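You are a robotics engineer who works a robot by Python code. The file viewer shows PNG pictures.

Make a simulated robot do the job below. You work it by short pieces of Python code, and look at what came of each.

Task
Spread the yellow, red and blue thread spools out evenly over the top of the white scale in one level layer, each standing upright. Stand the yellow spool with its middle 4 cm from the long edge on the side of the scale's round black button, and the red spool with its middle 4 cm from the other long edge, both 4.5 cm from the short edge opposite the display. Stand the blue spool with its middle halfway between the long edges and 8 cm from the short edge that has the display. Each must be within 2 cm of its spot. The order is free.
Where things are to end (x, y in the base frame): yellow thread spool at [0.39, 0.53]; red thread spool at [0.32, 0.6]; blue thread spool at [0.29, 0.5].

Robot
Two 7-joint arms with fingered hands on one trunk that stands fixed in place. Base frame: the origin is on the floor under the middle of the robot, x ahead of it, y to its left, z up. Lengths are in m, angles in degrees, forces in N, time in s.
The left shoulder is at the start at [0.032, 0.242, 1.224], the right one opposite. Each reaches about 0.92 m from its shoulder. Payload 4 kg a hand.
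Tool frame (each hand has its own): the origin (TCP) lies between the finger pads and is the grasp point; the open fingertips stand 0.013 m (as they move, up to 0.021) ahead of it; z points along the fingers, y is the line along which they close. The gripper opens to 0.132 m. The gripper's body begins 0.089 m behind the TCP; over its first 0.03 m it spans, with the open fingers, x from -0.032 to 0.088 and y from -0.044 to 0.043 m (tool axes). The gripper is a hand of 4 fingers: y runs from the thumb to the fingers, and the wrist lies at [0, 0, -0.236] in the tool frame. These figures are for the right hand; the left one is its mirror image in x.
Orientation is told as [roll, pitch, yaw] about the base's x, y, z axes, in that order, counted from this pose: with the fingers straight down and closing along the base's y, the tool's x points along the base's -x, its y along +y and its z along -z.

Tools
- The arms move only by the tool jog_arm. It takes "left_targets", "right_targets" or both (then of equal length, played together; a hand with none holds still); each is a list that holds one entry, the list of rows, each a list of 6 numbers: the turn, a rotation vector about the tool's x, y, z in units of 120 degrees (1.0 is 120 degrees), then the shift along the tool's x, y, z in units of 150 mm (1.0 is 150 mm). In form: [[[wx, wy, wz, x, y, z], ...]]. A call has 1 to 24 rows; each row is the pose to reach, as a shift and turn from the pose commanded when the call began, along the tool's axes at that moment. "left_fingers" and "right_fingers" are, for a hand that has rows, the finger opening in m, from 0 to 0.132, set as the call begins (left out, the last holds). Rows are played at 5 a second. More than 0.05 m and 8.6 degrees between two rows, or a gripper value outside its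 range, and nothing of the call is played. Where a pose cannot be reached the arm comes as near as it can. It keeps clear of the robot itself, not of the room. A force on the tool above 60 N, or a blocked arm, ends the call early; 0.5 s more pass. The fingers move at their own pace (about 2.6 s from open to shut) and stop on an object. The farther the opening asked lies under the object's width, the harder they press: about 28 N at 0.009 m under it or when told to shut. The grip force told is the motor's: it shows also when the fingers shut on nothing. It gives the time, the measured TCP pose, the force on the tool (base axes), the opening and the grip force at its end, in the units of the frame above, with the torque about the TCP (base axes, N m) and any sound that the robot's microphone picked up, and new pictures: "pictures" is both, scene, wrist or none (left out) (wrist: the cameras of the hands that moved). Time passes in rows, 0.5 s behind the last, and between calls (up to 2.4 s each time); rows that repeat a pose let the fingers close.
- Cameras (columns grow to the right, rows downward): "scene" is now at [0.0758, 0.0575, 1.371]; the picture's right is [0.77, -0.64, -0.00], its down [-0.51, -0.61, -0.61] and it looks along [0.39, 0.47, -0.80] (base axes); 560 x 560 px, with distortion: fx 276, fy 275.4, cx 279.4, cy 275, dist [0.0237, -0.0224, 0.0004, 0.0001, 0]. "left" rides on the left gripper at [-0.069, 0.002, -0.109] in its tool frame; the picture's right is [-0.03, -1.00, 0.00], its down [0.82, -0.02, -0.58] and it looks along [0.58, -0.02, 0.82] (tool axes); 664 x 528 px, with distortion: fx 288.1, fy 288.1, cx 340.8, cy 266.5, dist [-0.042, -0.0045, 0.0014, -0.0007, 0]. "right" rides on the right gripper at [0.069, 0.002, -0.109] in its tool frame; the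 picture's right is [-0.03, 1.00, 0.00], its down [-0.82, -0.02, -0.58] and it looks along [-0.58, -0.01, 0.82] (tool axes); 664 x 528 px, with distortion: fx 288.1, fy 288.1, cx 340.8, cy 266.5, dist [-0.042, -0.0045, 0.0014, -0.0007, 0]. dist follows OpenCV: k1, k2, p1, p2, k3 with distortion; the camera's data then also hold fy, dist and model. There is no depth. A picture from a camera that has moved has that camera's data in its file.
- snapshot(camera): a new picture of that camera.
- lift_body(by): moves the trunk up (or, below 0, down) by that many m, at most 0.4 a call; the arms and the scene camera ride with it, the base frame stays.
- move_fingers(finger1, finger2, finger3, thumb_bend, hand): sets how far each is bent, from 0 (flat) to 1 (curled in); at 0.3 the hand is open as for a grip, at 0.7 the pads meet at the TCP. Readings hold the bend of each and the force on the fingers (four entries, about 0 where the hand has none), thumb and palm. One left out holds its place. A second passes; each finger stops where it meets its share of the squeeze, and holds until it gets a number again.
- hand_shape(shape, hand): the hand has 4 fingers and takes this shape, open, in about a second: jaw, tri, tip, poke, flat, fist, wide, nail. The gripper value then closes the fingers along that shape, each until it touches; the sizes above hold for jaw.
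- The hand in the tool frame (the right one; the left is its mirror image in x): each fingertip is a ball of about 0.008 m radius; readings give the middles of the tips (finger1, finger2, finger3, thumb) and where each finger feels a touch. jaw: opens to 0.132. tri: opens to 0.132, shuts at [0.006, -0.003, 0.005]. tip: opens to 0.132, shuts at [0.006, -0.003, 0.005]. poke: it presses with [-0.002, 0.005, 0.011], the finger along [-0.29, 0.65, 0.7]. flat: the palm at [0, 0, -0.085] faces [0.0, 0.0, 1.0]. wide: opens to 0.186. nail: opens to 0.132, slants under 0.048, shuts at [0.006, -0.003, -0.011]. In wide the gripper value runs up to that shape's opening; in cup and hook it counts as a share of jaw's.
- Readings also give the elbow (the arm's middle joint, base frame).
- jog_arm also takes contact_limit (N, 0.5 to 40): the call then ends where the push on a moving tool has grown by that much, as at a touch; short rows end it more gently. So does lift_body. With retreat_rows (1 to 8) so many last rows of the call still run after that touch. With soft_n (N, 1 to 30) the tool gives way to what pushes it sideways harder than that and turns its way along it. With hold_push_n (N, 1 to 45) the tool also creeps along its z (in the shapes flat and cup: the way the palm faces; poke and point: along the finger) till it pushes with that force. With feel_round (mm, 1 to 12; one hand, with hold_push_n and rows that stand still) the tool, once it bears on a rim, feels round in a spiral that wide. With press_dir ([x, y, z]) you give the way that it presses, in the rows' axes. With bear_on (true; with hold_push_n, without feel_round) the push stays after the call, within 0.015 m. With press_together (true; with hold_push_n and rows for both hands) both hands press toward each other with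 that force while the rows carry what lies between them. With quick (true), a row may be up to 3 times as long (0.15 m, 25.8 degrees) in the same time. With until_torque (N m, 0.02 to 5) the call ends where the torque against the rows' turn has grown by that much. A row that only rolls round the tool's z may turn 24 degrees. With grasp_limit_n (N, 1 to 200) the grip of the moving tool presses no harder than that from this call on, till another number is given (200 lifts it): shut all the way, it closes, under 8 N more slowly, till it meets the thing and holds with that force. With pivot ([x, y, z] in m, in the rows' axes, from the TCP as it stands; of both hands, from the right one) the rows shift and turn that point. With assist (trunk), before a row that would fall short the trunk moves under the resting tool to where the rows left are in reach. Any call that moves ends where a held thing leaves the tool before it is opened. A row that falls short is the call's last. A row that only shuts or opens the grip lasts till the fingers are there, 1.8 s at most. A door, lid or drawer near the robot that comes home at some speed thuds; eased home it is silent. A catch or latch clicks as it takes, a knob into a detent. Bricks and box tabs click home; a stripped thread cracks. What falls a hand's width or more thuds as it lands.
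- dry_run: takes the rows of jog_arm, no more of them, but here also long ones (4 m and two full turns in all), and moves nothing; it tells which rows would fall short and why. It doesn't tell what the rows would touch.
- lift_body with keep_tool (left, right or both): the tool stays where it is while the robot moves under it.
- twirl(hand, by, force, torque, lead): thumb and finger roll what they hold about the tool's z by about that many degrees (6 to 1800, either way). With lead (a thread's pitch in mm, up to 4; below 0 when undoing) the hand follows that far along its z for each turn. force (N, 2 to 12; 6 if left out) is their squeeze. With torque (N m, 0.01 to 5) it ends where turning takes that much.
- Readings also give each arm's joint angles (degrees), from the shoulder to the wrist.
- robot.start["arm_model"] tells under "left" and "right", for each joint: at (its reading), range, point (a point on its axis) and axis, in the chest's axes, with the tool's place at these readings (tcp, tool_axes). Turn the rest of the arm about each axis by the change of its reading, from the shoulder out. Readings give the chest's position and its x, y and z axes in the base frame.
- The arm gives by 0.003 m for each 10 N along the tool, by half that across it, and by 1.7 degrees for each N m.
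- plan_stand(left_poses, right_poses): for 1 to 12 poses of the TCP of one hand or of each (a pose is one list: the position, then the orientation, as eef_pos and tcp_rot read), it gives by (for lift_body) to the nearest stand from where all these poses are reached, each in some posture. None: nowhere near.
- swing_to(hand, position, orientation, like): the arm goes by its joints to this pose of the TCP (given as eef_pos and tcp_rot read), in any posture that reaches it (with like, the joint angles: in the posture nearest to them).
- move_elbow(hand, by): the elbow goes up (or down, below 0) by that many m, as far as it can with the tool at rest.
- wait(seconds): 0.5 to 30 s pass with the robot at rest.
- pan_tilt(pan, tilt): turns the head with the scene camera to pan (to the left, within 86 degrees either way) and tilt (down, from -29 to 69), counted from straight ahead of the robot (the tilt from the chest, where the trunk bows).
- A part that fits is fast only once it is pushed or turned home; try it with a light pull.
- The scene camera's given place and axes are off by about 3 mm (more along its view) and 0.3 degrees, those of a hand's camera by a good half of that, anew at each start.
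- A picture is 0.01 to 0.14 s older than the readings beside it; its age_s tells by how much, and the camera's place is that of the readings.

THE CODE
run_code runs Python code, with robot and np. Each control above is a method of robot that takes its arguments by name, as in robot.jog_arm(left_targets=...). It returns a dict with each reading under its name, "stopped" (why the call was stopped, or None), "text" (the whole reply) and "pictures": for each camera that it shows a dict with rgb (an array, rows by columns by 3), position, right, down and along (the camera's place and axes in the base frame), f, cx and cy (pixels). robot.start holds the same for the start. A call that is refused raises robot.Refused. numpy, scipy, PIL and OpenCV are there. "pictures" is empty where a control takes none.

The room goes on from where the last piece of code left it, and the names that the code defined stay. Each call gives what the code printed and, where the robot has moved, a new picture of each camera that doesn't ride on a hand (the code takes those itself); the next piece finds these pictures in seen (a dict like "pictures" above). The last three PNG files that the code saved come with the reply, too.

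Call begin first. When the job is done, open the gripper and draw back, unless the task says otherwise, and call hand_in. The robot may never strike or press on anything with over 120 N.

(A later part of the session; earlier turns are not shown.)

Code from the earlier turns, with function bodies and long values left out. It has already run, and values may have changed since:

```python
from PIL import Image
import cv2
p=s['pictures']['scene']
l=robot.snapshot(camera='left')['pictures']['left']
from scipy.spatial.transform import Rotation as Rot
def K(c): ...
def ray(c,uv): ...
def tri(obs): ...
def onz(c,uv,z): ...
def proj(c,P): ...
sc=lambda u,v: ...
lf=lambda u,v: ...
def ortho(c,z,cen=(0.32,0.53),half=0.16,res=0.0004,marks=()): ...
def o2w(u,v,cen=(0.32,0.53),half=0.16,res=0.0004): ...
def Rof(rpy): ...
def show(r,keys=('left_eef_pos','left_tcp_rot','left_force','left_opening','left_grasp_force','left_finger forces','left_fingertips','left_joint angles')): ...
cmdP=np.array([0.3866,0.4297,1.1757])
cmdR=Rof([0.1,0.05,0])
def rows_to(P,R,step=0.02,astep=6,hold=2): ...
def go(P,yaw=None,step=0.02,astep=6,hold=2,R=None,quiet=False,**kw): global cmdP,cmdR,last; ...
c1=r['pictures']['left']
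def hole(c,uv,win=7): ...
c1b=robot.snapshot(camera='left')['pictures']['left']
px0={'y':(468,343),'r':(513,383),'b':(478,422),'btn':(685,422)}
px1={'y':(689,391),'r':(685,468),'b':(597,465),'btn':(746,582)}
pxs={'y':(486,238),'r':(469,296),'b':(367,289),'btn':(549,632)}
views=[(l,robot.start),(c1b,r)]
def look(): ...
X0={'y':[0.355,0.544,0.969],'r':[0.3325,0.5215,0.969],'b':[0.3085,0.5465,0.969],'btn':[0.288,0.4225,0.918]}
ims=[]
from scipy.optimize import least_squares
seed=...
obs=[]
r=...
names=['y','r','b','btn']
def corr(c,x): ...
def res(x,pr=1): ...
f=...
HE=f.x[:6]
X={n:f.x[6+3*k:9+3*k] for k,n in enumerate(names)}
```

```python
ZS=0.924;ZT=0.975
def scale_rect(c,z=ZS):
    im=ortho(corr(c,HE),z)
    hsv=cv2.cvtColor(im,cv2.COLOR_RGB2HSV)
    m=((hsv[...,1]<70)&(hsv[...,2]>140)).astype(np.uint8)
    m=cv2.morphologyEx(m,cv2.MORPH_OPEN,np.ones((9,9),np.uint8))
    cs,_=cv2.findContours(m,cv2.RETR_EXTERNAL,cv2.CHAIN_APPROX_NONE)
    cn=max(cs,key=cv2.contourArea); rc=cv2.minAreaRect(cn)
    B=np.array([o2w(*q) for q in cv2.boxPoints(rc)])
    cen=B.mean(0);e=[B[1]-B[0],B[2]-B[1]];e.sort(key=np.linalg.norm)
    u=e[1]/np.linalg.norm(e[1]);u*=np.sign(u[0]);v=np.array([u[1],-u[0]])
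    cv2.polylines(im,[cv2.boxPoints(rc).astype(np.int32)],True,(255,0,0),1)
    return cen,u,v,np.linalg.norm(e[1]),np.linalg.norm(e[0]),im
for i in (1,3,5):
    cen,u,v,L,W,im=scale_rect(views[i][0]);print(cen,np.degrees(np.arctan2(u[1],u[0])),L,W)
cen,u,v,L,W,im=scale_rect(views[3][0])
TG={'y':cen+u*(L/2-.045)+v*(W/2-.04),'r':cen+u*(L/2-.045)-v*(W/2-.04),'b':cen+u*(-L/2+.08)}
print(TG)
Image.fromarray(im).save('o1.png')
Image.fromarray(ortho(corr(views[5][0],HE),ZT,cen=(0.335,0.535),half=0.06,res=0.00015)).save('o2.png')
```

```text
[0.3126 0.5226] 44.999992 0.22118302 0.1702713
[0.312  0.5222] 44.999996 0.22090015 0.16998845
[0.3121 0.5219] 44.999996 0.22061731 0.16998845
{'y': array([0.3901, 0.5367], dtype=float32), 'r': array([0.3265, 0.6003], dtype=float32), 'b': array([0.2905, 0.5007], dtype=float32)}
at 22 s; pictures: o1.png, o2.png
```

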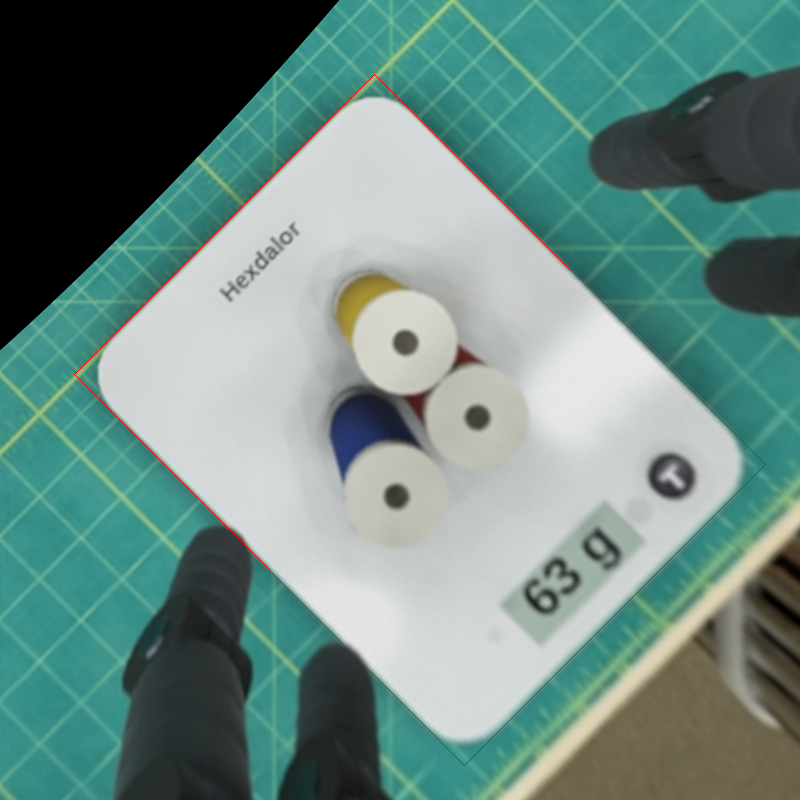

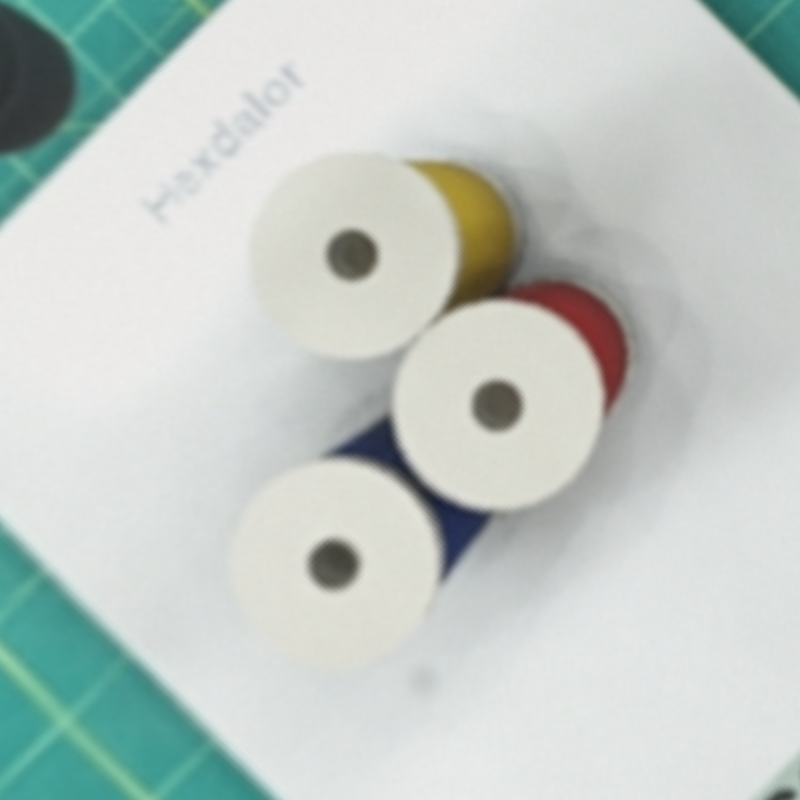

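```python
GO={'y':np.array([0.389,0.5345]),'r':np.array([0.3245,0.599]),'b':np.array([0.290,0.500])}
def tcp_for(xy,yaw,off,z):
    a=np.radians(yaw); return np.array([xy[0]+off*np.cos(a),xy[1]+off*np.sin(a),z])
def tips(r):
    R=Rof(r['left_tcp_rot']);return np.array(r['left_eef_pos'])+np.array(r['left_fingertips'])@R.T
def intool(r,P):
    return Rof(r['left_tcp_rot']).T@(np.array(P)-np.array(r['left_eef_pos']))
def view(name='l.png'):
    c,r=look(); c=corr(c,HE)
    Image.fromarray(c['rgb'][60:400,140:540]).resize((1200,1020),Image.LANCZOS).save(name)
    s=robot.snapshot(camera='scene')['pictures']['scene']
    Image.fromarray(s['rgb']).crop((170,140,300,270)).resize((780,780),Image.LANCZOS).save('sc.png')
    return c,r
go(tcp_for(X['y'],35,0.018,1.02),35,left_fingers=0.054,quiet=True)
go(tcp_for(X['y'],35,0.018,0.997),step=0.008,quiet=True)
c,r=view();show(r);print(cmdP,tips(r),intool(r,X['y']))
```

```text
t 26.6 stopped None
   left_eef_pos [0.3715, 0.5532, 0.9987]
   left_tcp_rot [0.0, 0.0, 35.0]
   left_force [-0.7, 0.5, 0.0]
   left_opening 0.0538
   left_grasp_force 0.1
   left_finger forces [0.1, 0.0, 0.1, 0.1, 0.0, 0.1]
   left_fingertips [[-0.0177, 0.035, 0.0055], [0.0181, 0.0356, 0.0049], [0.0176, -0.0355, 0.0051], [-0.0181, -0.0343, 0.0054]]
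   left_joint angles [21.3, 98.2, -23.1, 105.8, -83.6, 83.8, -42.4]
[0.3717 0.5525 0.997 ] [[0.3659 0.592  0.9932]
 [0.3363 0.572  0.9938]
 [0.3774 0.514  0.9936]
 [0.406  0.5355 0.9933]] [ 0.0182 -0.0006  0.0237]
at 27 s; pictures: scene, l.png, sc.png
```

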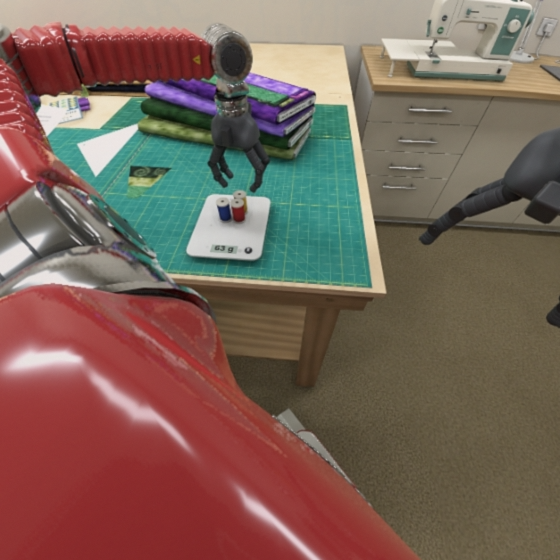

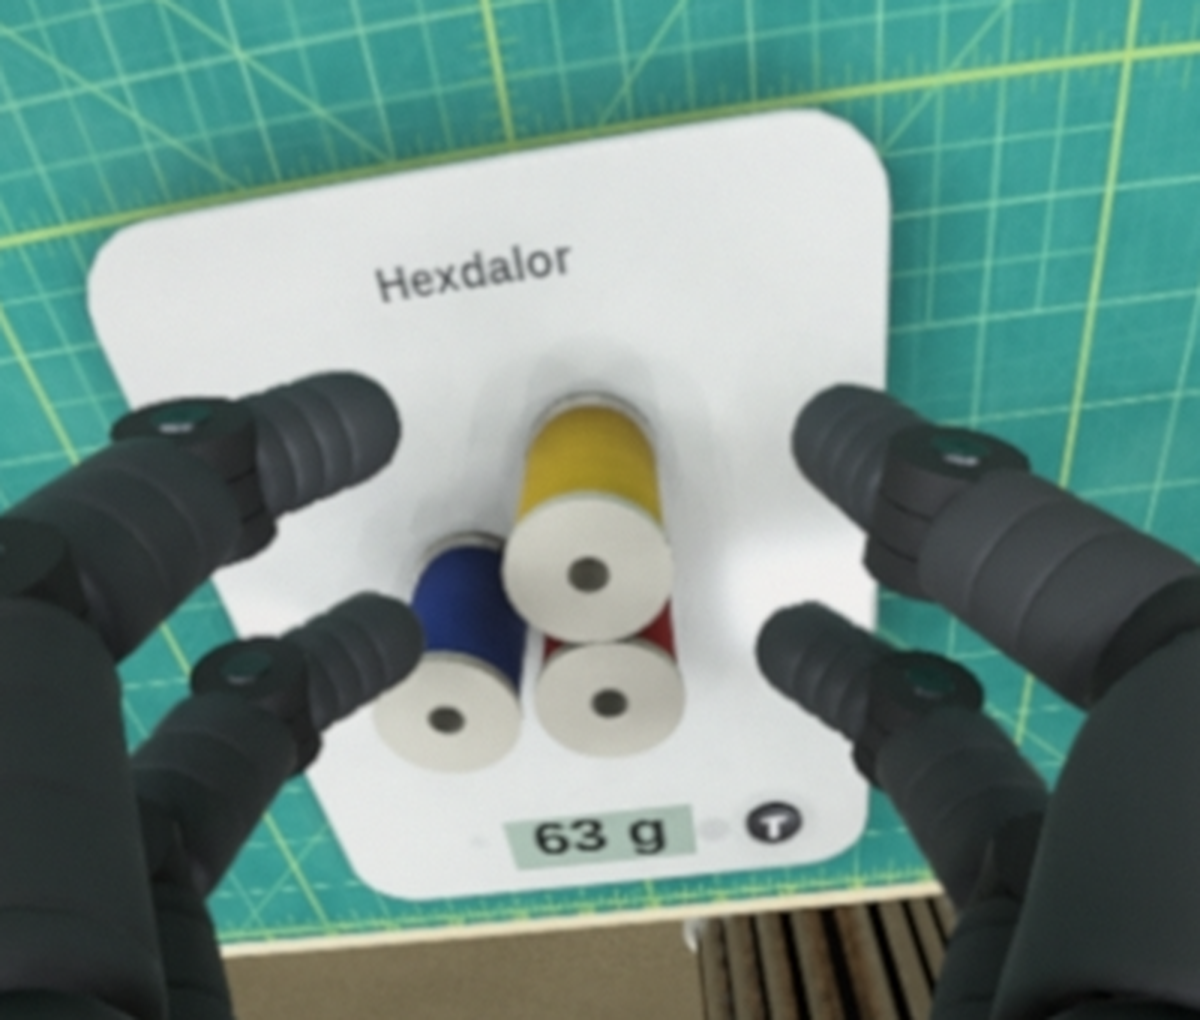

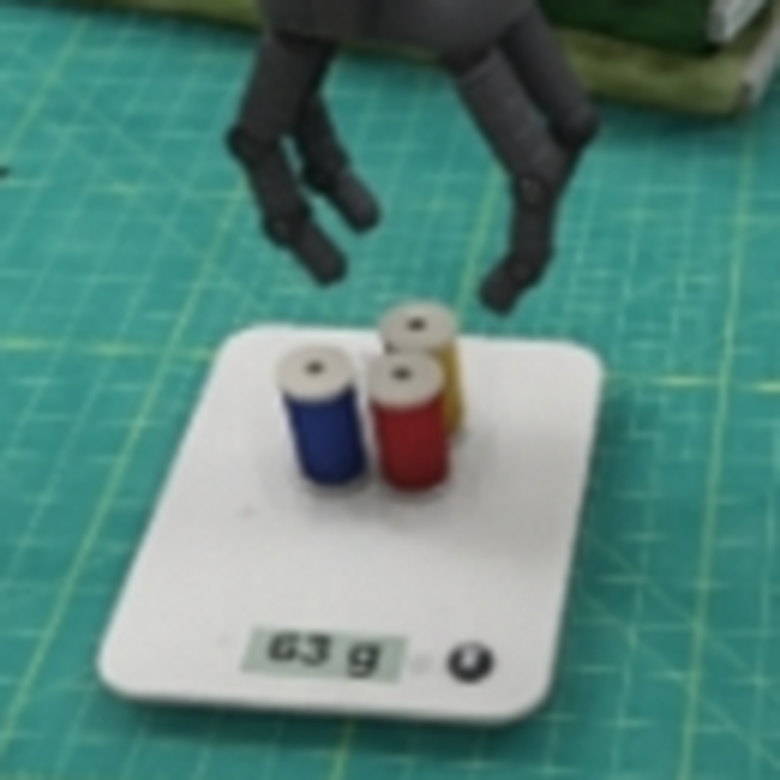

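```python
def uvc(u,v): return (140+(u+.5)/3-.5,60+(v+.5)/3-.5)
print(onz(c,hole(c,uvc(588,574),11),ZT),X['y'])
go(tcp_for(X['y'],35,0.018,0.961),step=0.005,contact_limit=4)
c,r=view();print(cmdP,tips(r),intool(r,X['y']))
h=hole(c,proj(c,X['y'])[0],13);print(h,onz(c,h,ZT),intool(r,onz(c,h,ZT)))
print(proj(c,tips(r)))
```

```text
[0.356  0.5424 0.975 ] [0.3569 0.5422 0.975 ]
t 28.8 stopped None
   left_eef_pos [0.3717, 0.5515, 0.9608]
   left_tcp_rot [0.0, 0.0, 35.0]
   left_force [0.0, -0.1, -0.4]
   left_opening 0.0538
   left_grasp_force 0.0
   left_finger forces [0.0, 0.0, 0.0, 0.0, 0.0, 0.1]
   left_fingertips [[-0.0177, 0.035, 0.0055], [0.0181, 0.0356, 0.0049], [0.0176, -0.0355, 0.0051], [-0.0181, -0.0343, 0.0054]]
   left_joint angles [19.4, 96.4, -25.9, 105.8, -86.4, 79.7, -41.9]
[0.3717 0.5525 0.961 ] [[0.3661 0.5908 0.9555]
 [0.3365 0.5708 0.9561]
 [0.3776 0.5128 0.9559]
 [0.4062 0.5343 0.9556]] [ 0.0177  0.0005 -0.014 ]
(np.float64(331.2348028395872), np.float64(295.2915349281155)) [0.3562 0.5414 0.975 ] [ 0.0188  0.0002 -0.014 ]
[[251.7688 199.1316]
 [261.0671 267.6597]
 [403.521  269.4569]
 [413.0003 202.1023]]
at 29 s; pictures: scene, l.png, sc.png
```

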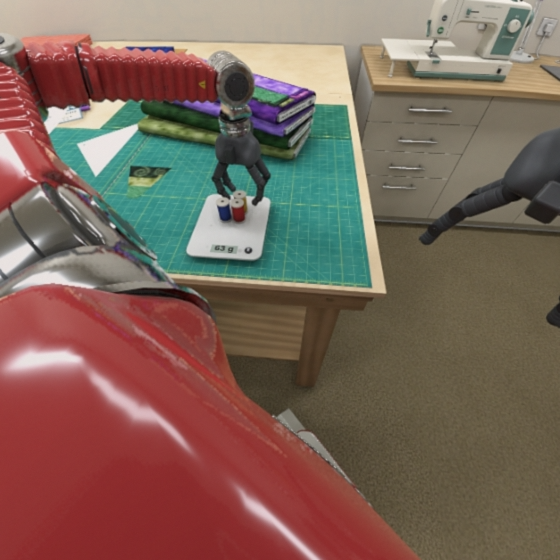

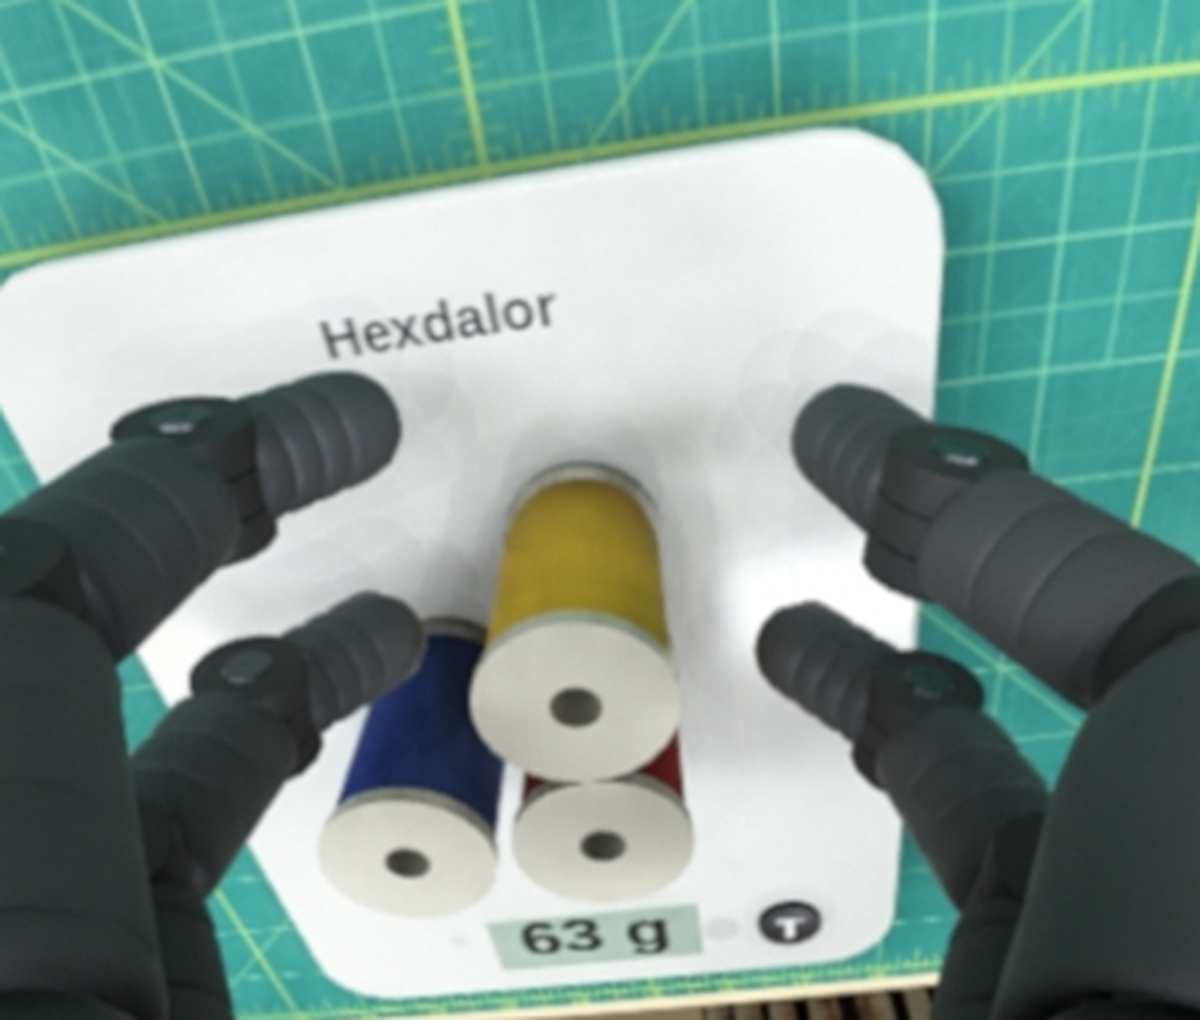

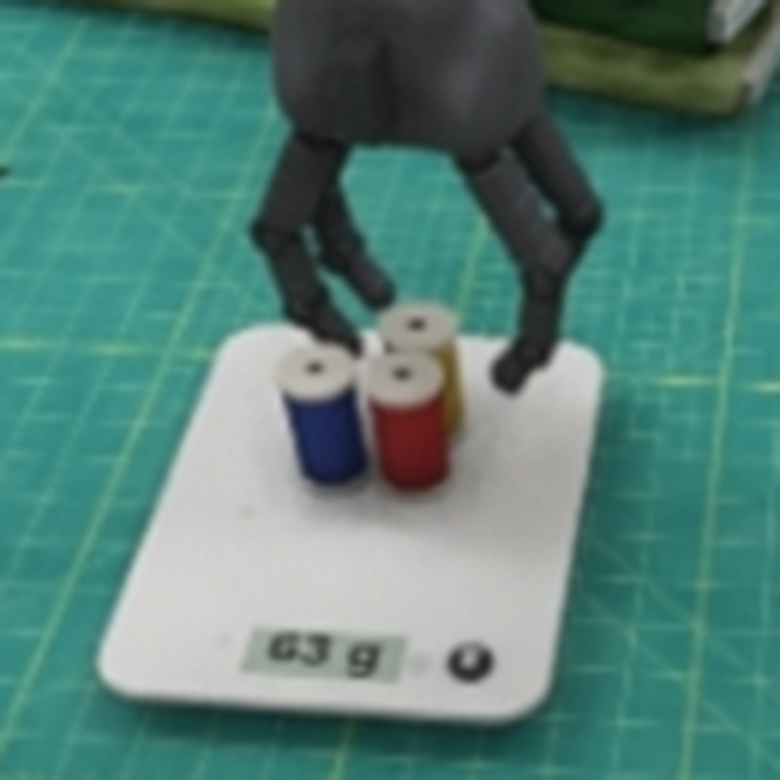

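```python
zt=tips(r)[:,2].mean()
for nm,q in [('f1',(352,420)),('f2',(383,633)),('f3',(797,643)),('th',(841,433))]:
    print(nm,intool(r,onz(c,uvc(*q),zt)))
im=cv2.resize(c['rgb'][160:330,200:470],None,fx=5,fy=5,interpolation=cv2.INTER_CUBIC)
def dr(P,rad,col):
    q=proj(c,P)[0];d=(np.array(P)-c['position'])@c['along']
    cv2.circle(im,(int((q[0]-200+.5)*5),int((q[1]-160+.5)*5)),int(5*288*rad/d),col,1)
for t in tips(r): dr(t,0.008,(255,255,0))
dr([0.3562,0.5414,zt],0.001,(255,0,0))
Image.fromarray(im).save('z.png')
```

```text
f1 [-0.0176  0.0327  0.0052]
f2 [0.0201 0.0328 0.0052]
f3 [ 0.0205 -0.0369  0.0052]
th [-0.0174 -0.0374  0.0052]
at 29 s; pictures: z.png
```

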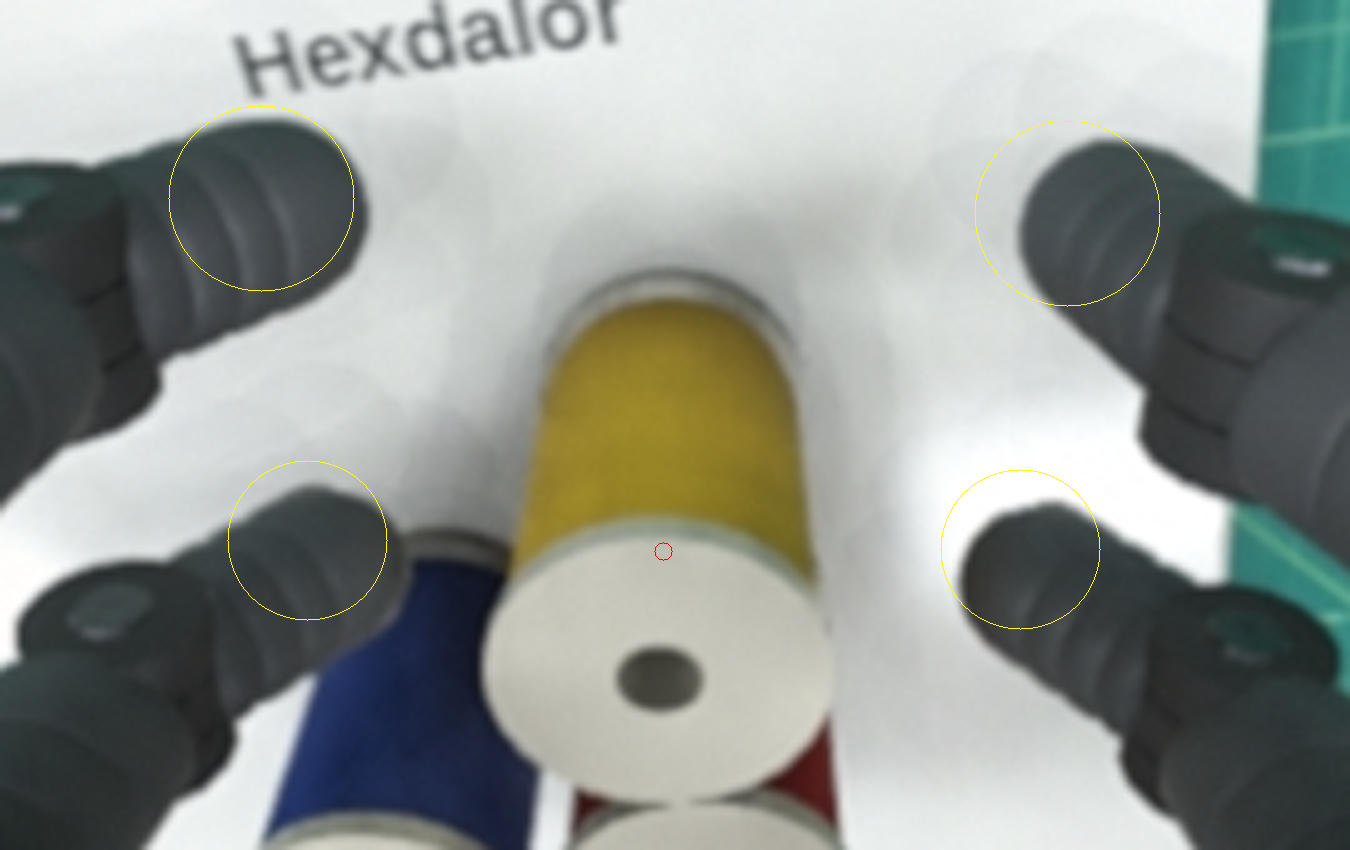

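```python
go(cmdP+cmdR@np.array([-0.0003,0.0022,0]),step=0.003,left_fingers=0.040,hold=4)
r=go(cmdP,hold=10,left_fingers=0.020,grasp_limit_n=5)
print(r['text'])
c,r=view();show(r)
```

```text
t 30.6 stopped None
   left_eef_pos [0.3706, 0.5541, 0.9614]
   left_tcp_rot [0.0, 0.0, 35.0]
   left_force [-0.1, 0.0, 0.7]
   left_opening 0.0393
   left_grasp_force 0.0
   left_finger forces [0.1, 0.0, 0.0, 0.0, 0.0, 0.0]
   left_fingertips [[-0.0175, 0.0285, 0.0052], [0.0189, 0.0282, 0.0052], [0.018, -0.0276, 0.0049], [-0.0179, -0.0283, 0.0048]]
   left_joint angles [19.4, 96.9, -26.3, 105.6, -86.0, 79.2, -42.3]
t 33.6 stopped None
   left_eef_pos [0.3706, 0.554, 0.9613]
   left_tcp_rot [0.0, 0.0, 35.0]
   left_force [0.5, 0.8, -0.1]
   left_opening 0.0223
   left_grasp_force 5.3
   left_finger forces [0.0, 4.7, 4.7, 0.0, 0.0, 0.0]
   left_fingertips [[-0.0173, 0.0123, 0.0033], [0.0177, 0.0214, 0.0049], [0.0178, -0.0207, 0.0051], [-0.0176, -0.0139, 0.0031]]
   left_joint angles [19.4, 96.9, -26.3, 105.6, -86.0, 79.2, -42.3]
t: 33.6
left_eef_pos: [0.3706, 0.554, 0.9613]
left_tcp_rot: [0.0, 0.0, 35.0]
left_force: [0.5, 0.8, -0.1]
left_mean force: [-0.07, 0.12, -0.18]
left_moment: [-0.01, -0.01, 0.01]
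left_opening: 0.0223
left_grasp_force: 5.3
left_shape: jaw
left_bend: [0.68, 0.62, 0.62, 0.65]
left_finger forces: [0.0, 4.7, 4.7, 0.0, 0.0, 0.0]
left_fingertips: [[-0.0173, 0.0123, 0.0033], [0.0177, 0.0214, 0.0049], [0.0178, -0.0207, 0.0051], [-0.0176, -0.0139, 0.0031]]
left_touch: [-, [0.0192, 0.015, 0.0051], [0.0183, -0.0145, 0.0049], -]
left_joint angles: [19.4, 96.9, -26.3, 105.6, -86.0, 79.2, -42.3]
left_elbow: [0.0516, 0.5926, 1.26]
right_eef_pos: [0.3958, 0.0568, 1.1326]
right_tcp_rot: [0.0, 0.1, 0.1]
right_force: [0.0, -0.2, -0.4]
right_mean force: [0.17, 0.04, 0.06]
right_moment: [0.01, 0.02, 0.0]
right_opening: 0.1318
right_grasp_force: 0.2
right_shape: jaw
right_bend: [0.3, 0.3, 0.3, 0.3]
right_finger forces: [0.1, 0.1, 0.1, 0.1, 0.1, 0.0]
right_fingertips: [[0.0175, 0.074, 0.0056], [-0.0185, 0.0735, 0.0049], [-0.0176, -0.0746, 0.0048], [0.0181, -0.0743, 0.0045]]
right_joint angles: [96.2, 6.1, -69.7, 98.4, 96.8, -109.9, 4.0]
right_elbow: [0.3862, -0.2518, 1.2576]
left joints allow a turn about the tool's z of: [130.0, -210.0]
trunk travel left (down, up): [-0.45, 0.305]
chest position: [0.0128, -0.0002, 1.2226]
chest axes: [[0.9988, 0.0, -0.0481], [0.0, 1.0, -0.0001], [0.0481, 0.0001, 0.9988]]
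head pan, tilt: [50.3, 52.6]
t 34.1 stopped None
   left_eef_pos [0.3706, 0.554, 0.9613]
   left_tcp_rot [0.0, 0.0, 35.0]
   left_force [-0.4, -0.2, 0.4]
   left_opening 0.0223
   left_grasp_force 4.9
   left_finger forces [0.1, 4.6, 4.7, 0.0, 0.0, 0.0]
   left_fingertips [[-0.0173, 0.0123, 0.0033], [0.0177, 0.0214, 0.0049], [0.0178, -0.0207, 0.0051], [-0.0176, -0.0139, 0.0031]]
   left_joint angles [19.4, 96.9, -26.3, 105.6, -86.0, 79.2, -42.3]
at 34 s; pictures: scene, l.png, sc.png
```

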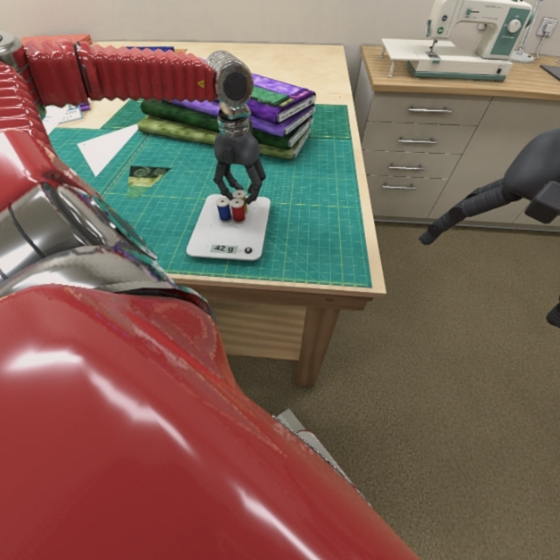

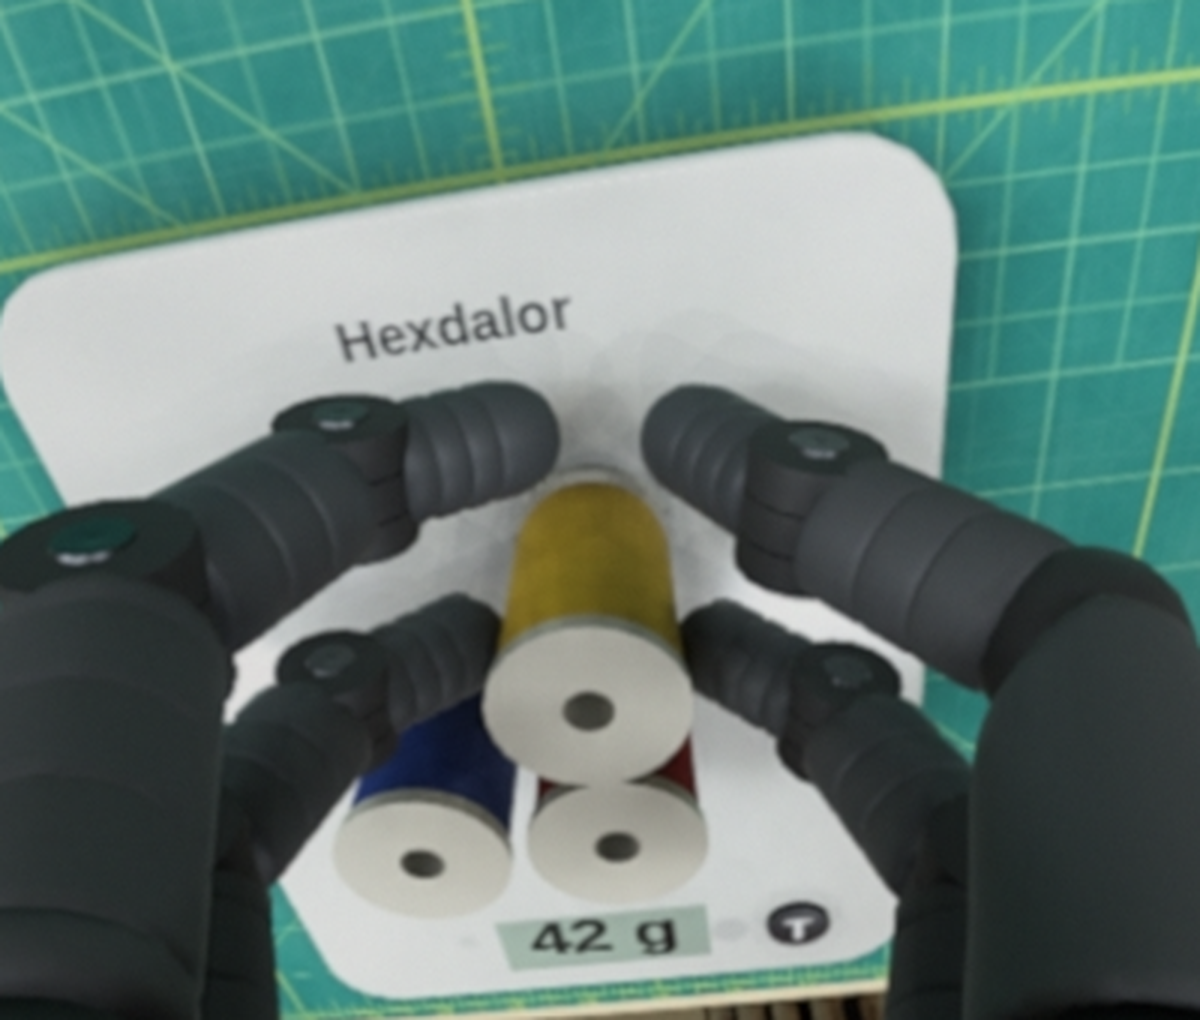

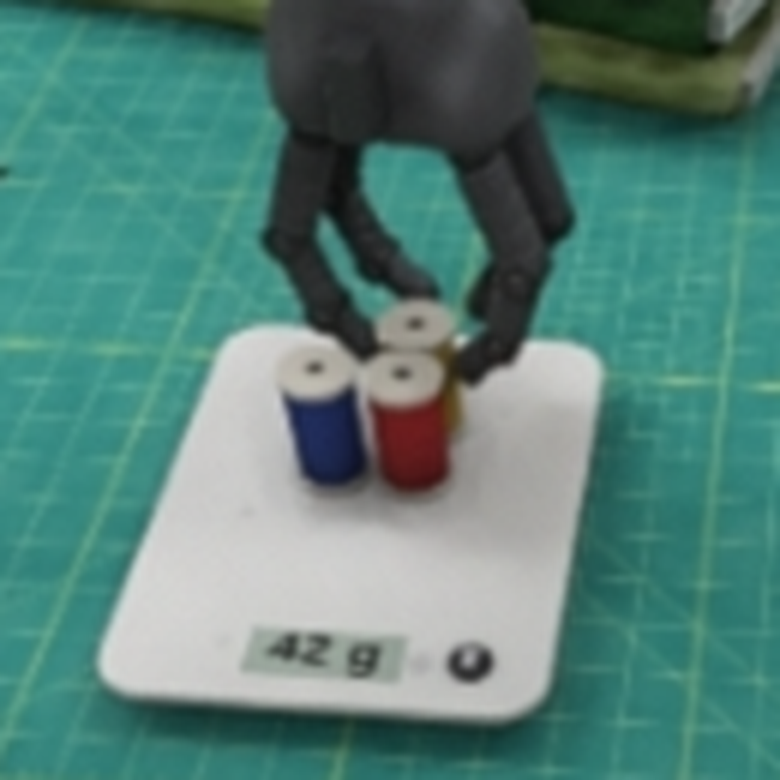

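```python
gP=cmdP.copy()
go(gP+np.array([0.003,0.002,0.004]),step=0.003,hold=0,quiet=True)
go(gP+np.array([0.006,0.002,0.014]),step=0.004,hold=0,quiet=True)
d=GO['y']-X['y'][:2]
go(gP+np.r_[d,0.014],step=0.008,quiet=True)
c,r=view();show(r)
h=hole(c,uvc(589,710),13);print(h,onz(c,h,ZT+0.0145))
```

```text
t 37.5 stopped None
   left_eef_pos [0.4032, 0.5478, 0.9775]
   left_tcp_rot [0.0, 0.0, 35.0]
   left_force [1.5, -0.8, -0.7]
   left_opening 0.0223
   left_grasp_force 5.1
   left_finger forces [0.1, 4.7, 4.8, 0.0, 0.1, 0.0]
   left_fingertips [[-0.0173, 0.0123, 0.0033], [0.0177, 0.0214, 0.0049], [0.0178, -0.0207, 0.0051], [-0.0176, -0.0139, 0.0031]]
   left_joint angles [24.9, 83.4, -18.2, 101.4, -95.2, 95.3, -41.5]
(np.float64(335.8252062105774), np.float64(296.42758369723435)) [0.3859 0.5332 0.9895]
at 38 s; pictures: scene, l.png, sc.png
```

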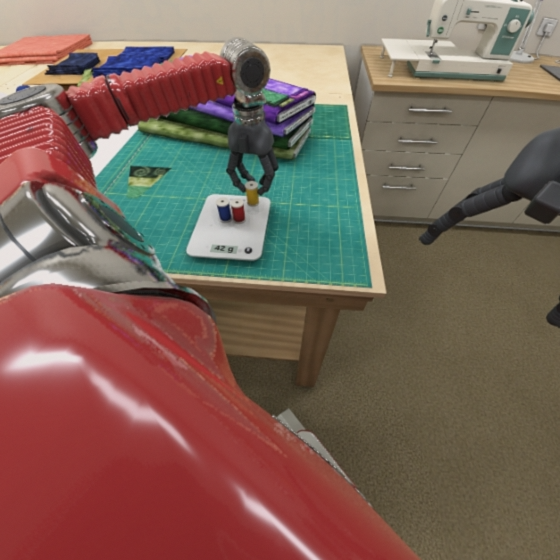

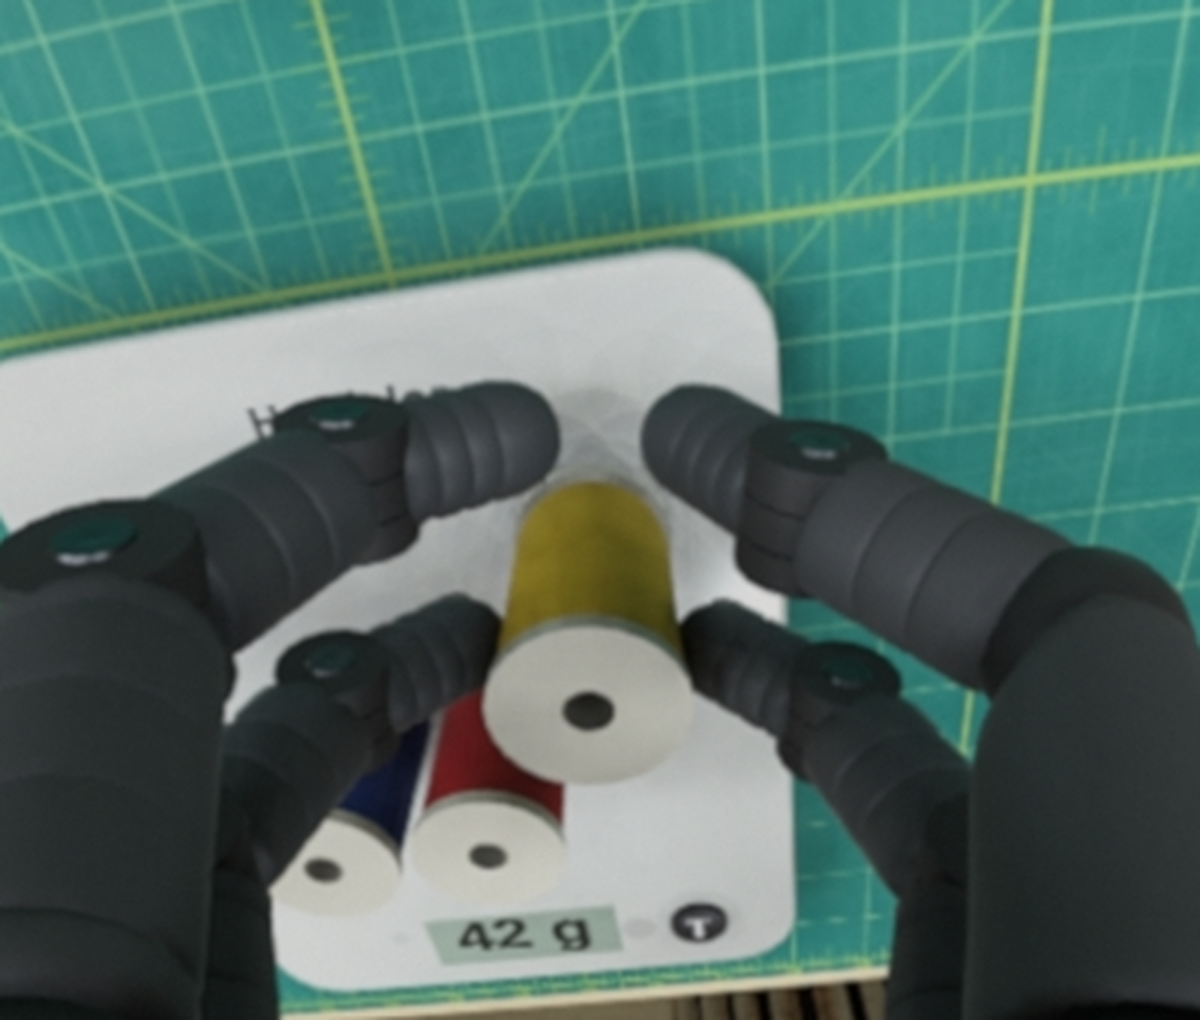

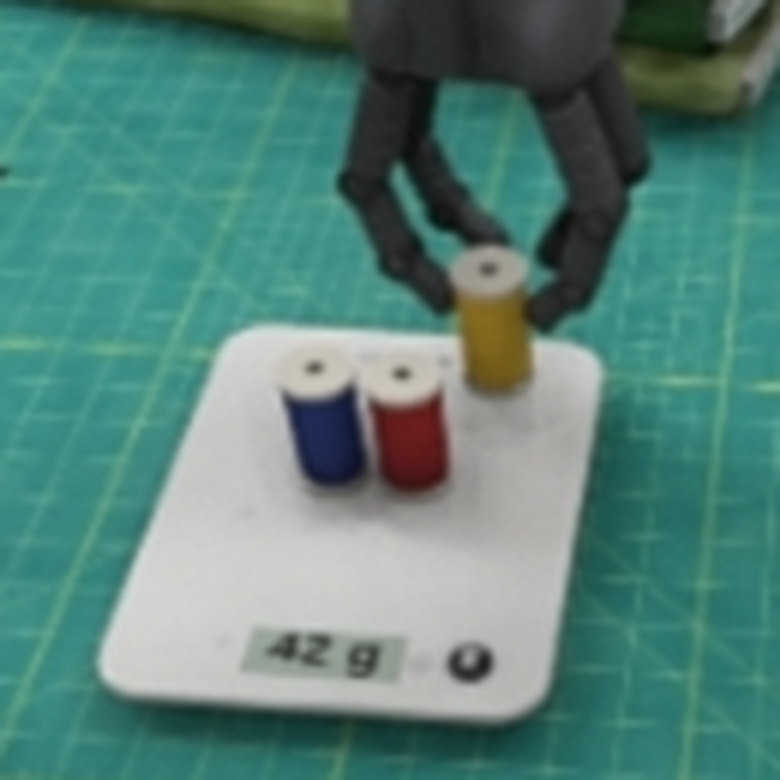

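```python
print(r['left_elbow'])
P=gP+np.r_[d+np.array([0.001,0.0]),0.004]
go(P,step=0.004,quiet=True,hold=1)
P[2]=gP[2]-0.0012
go(P,step=0.001,contact_limit=2.5)
c,r=view();show(r);print(r.get('left_mean force'))
```

```text
[0.0774, 0.5951, 1.1912]
t 40.3 stopped None
   left_eef_pos [0.404, 0.5439, 0.9628]
   left_tcp_rot [0.0, 0.0, 35.0]
   left_force [1.2, 0.7, -0.2]
   left_opening 0.0223
   left_grasp_force 5.3
   left_finger forces [0.0, 4.6, 4.7, 0.0, 0.0, 0.0]
   left_fingertips [[-0.0173, 0.0123, 0.0033], [0.0177, 0.0214, 0.0049], [0.0178, -0.0207, 0.0051], [-0.0176, -0.0139, 0.0031]]
   left_joint angles [23.8, 82.7, -19.0, 101.3, -96.2, 93.6, -41.3]
t 40.8 stopped None
   left_eef_pos [0.404, 0.5439, 0.9628]
   left_tcp_rot [0.0, 0.0, 35.0]
   left_force [0.1, 0.6, 0.8]
   left_opening 0.0223
   left_grasp_force 4.9
   left_finger forces [0.1, 4.7, 4.8, 0.0, 0.0, 0.1]
   left_fingertips [[-0.0173, 0.0123, 0.0033], [0.0177, 0.0214, 0.0049], [0.0178, -0.0207, 0.0051], [-0.0176, -0.0139, 0.0031]]
   left_joint angles [23.8, 82.7, -19.0, 101.3, -96.2, 93.6, -41.3]
[0.04, 0.0, -0.38]
at 41 s; pictures: scene, l.png, sc.png
```

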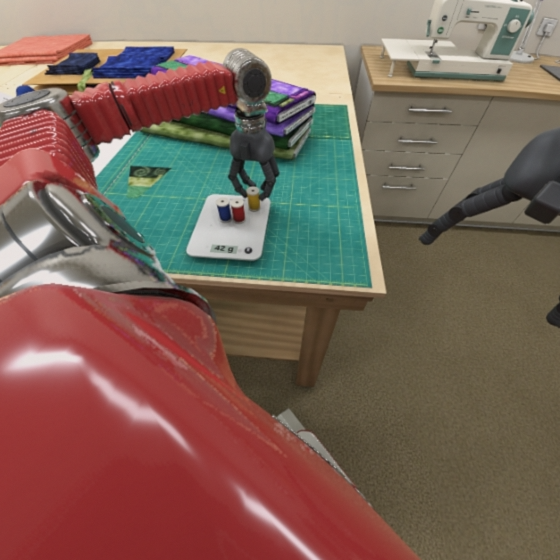

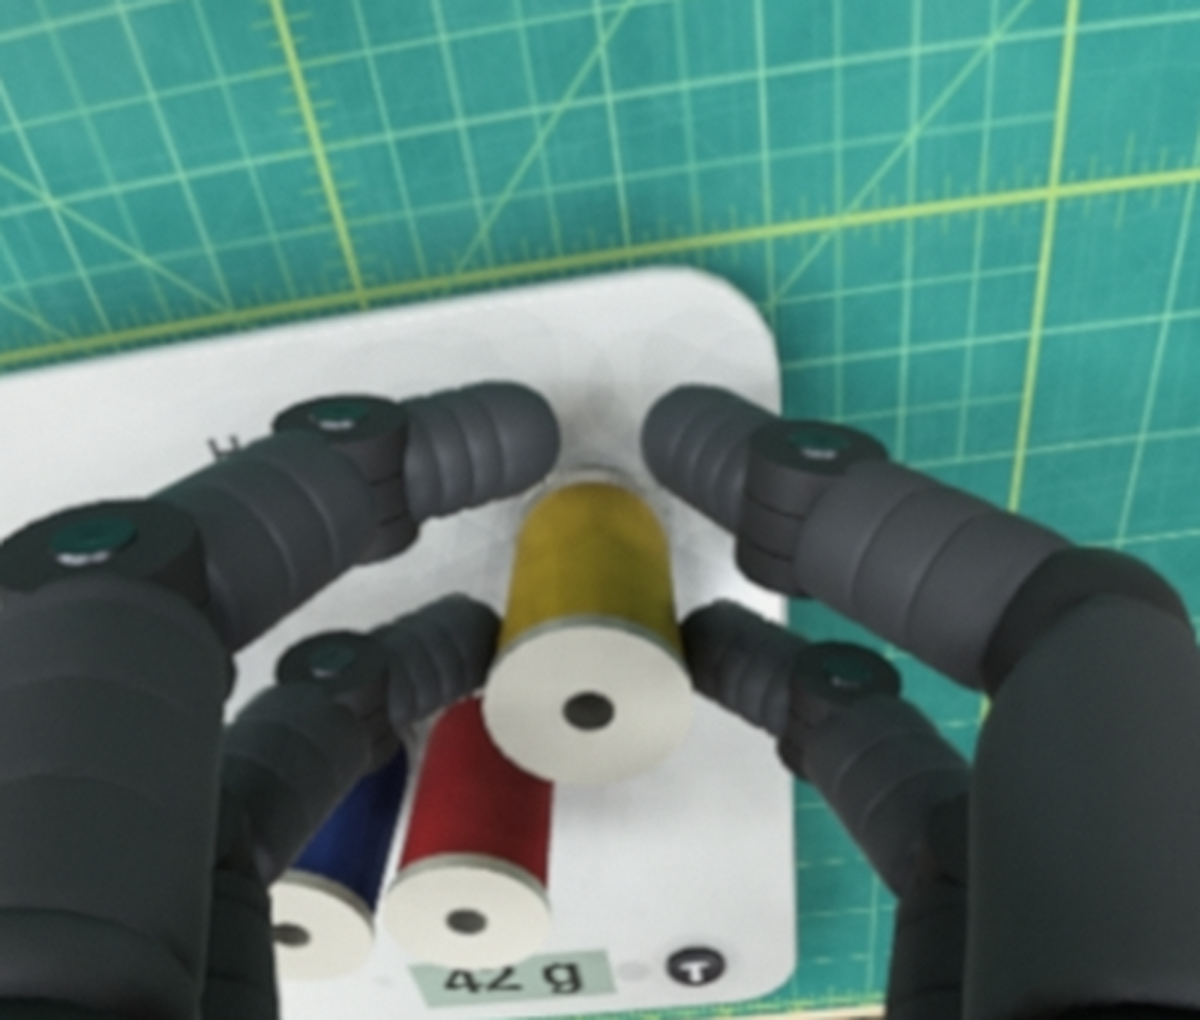

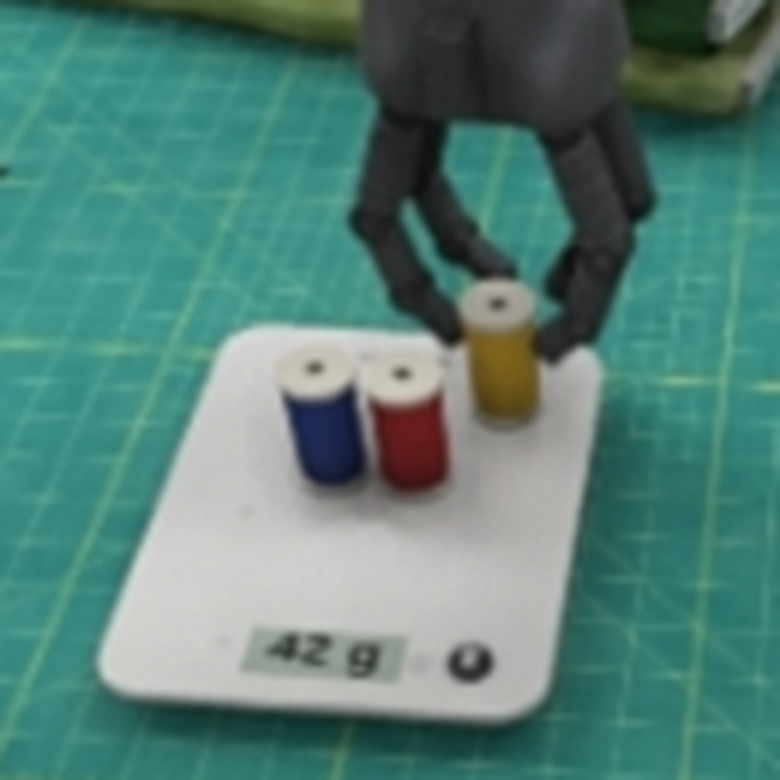

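```python
def touchdown(n=4,dz=0.001):
    for i in range(n):
        go(cmdP-np.array([0,0,dz]),hold=1,quiet=True)
        r=robot.wait(seconds=1.0); f=r['left_mean force']; print(r['left_eef_pos'],f)
        if f[2]>0.35: break
touchdown(3)
c,r=view();show(r)
```

```text
[0.4036, 0.5466, 0.9614] [-0.04, 0.11, 2.45]
t 43.5 stopped None
   left_eef_pos [0.4036, 0.5465, 0.9614]
   left_tcp_rot [0.0, 0.1, 35.0]
   left_force [0.3, 0.5, 1.6]
   left_opening 0.0222
   left_grasp_force 4.5
   left_finger forces [0.0, 4.9, 5.0, 0.0, 0.0, 0.0]
   left_fingertips [[-0.0173, 0.0123, 0.0033], [0.0177, 0.0214, 0.0049], [0.0178, -0.0207, 0.0051], [-0.0176, -0.0139, 0.0031]]
   left_joint angles [23.6, 82.8, -19.0, 101.0, -96.1, 93.4, -41.7]
at 45 s; pictures: scene, l.png, sc.png
```

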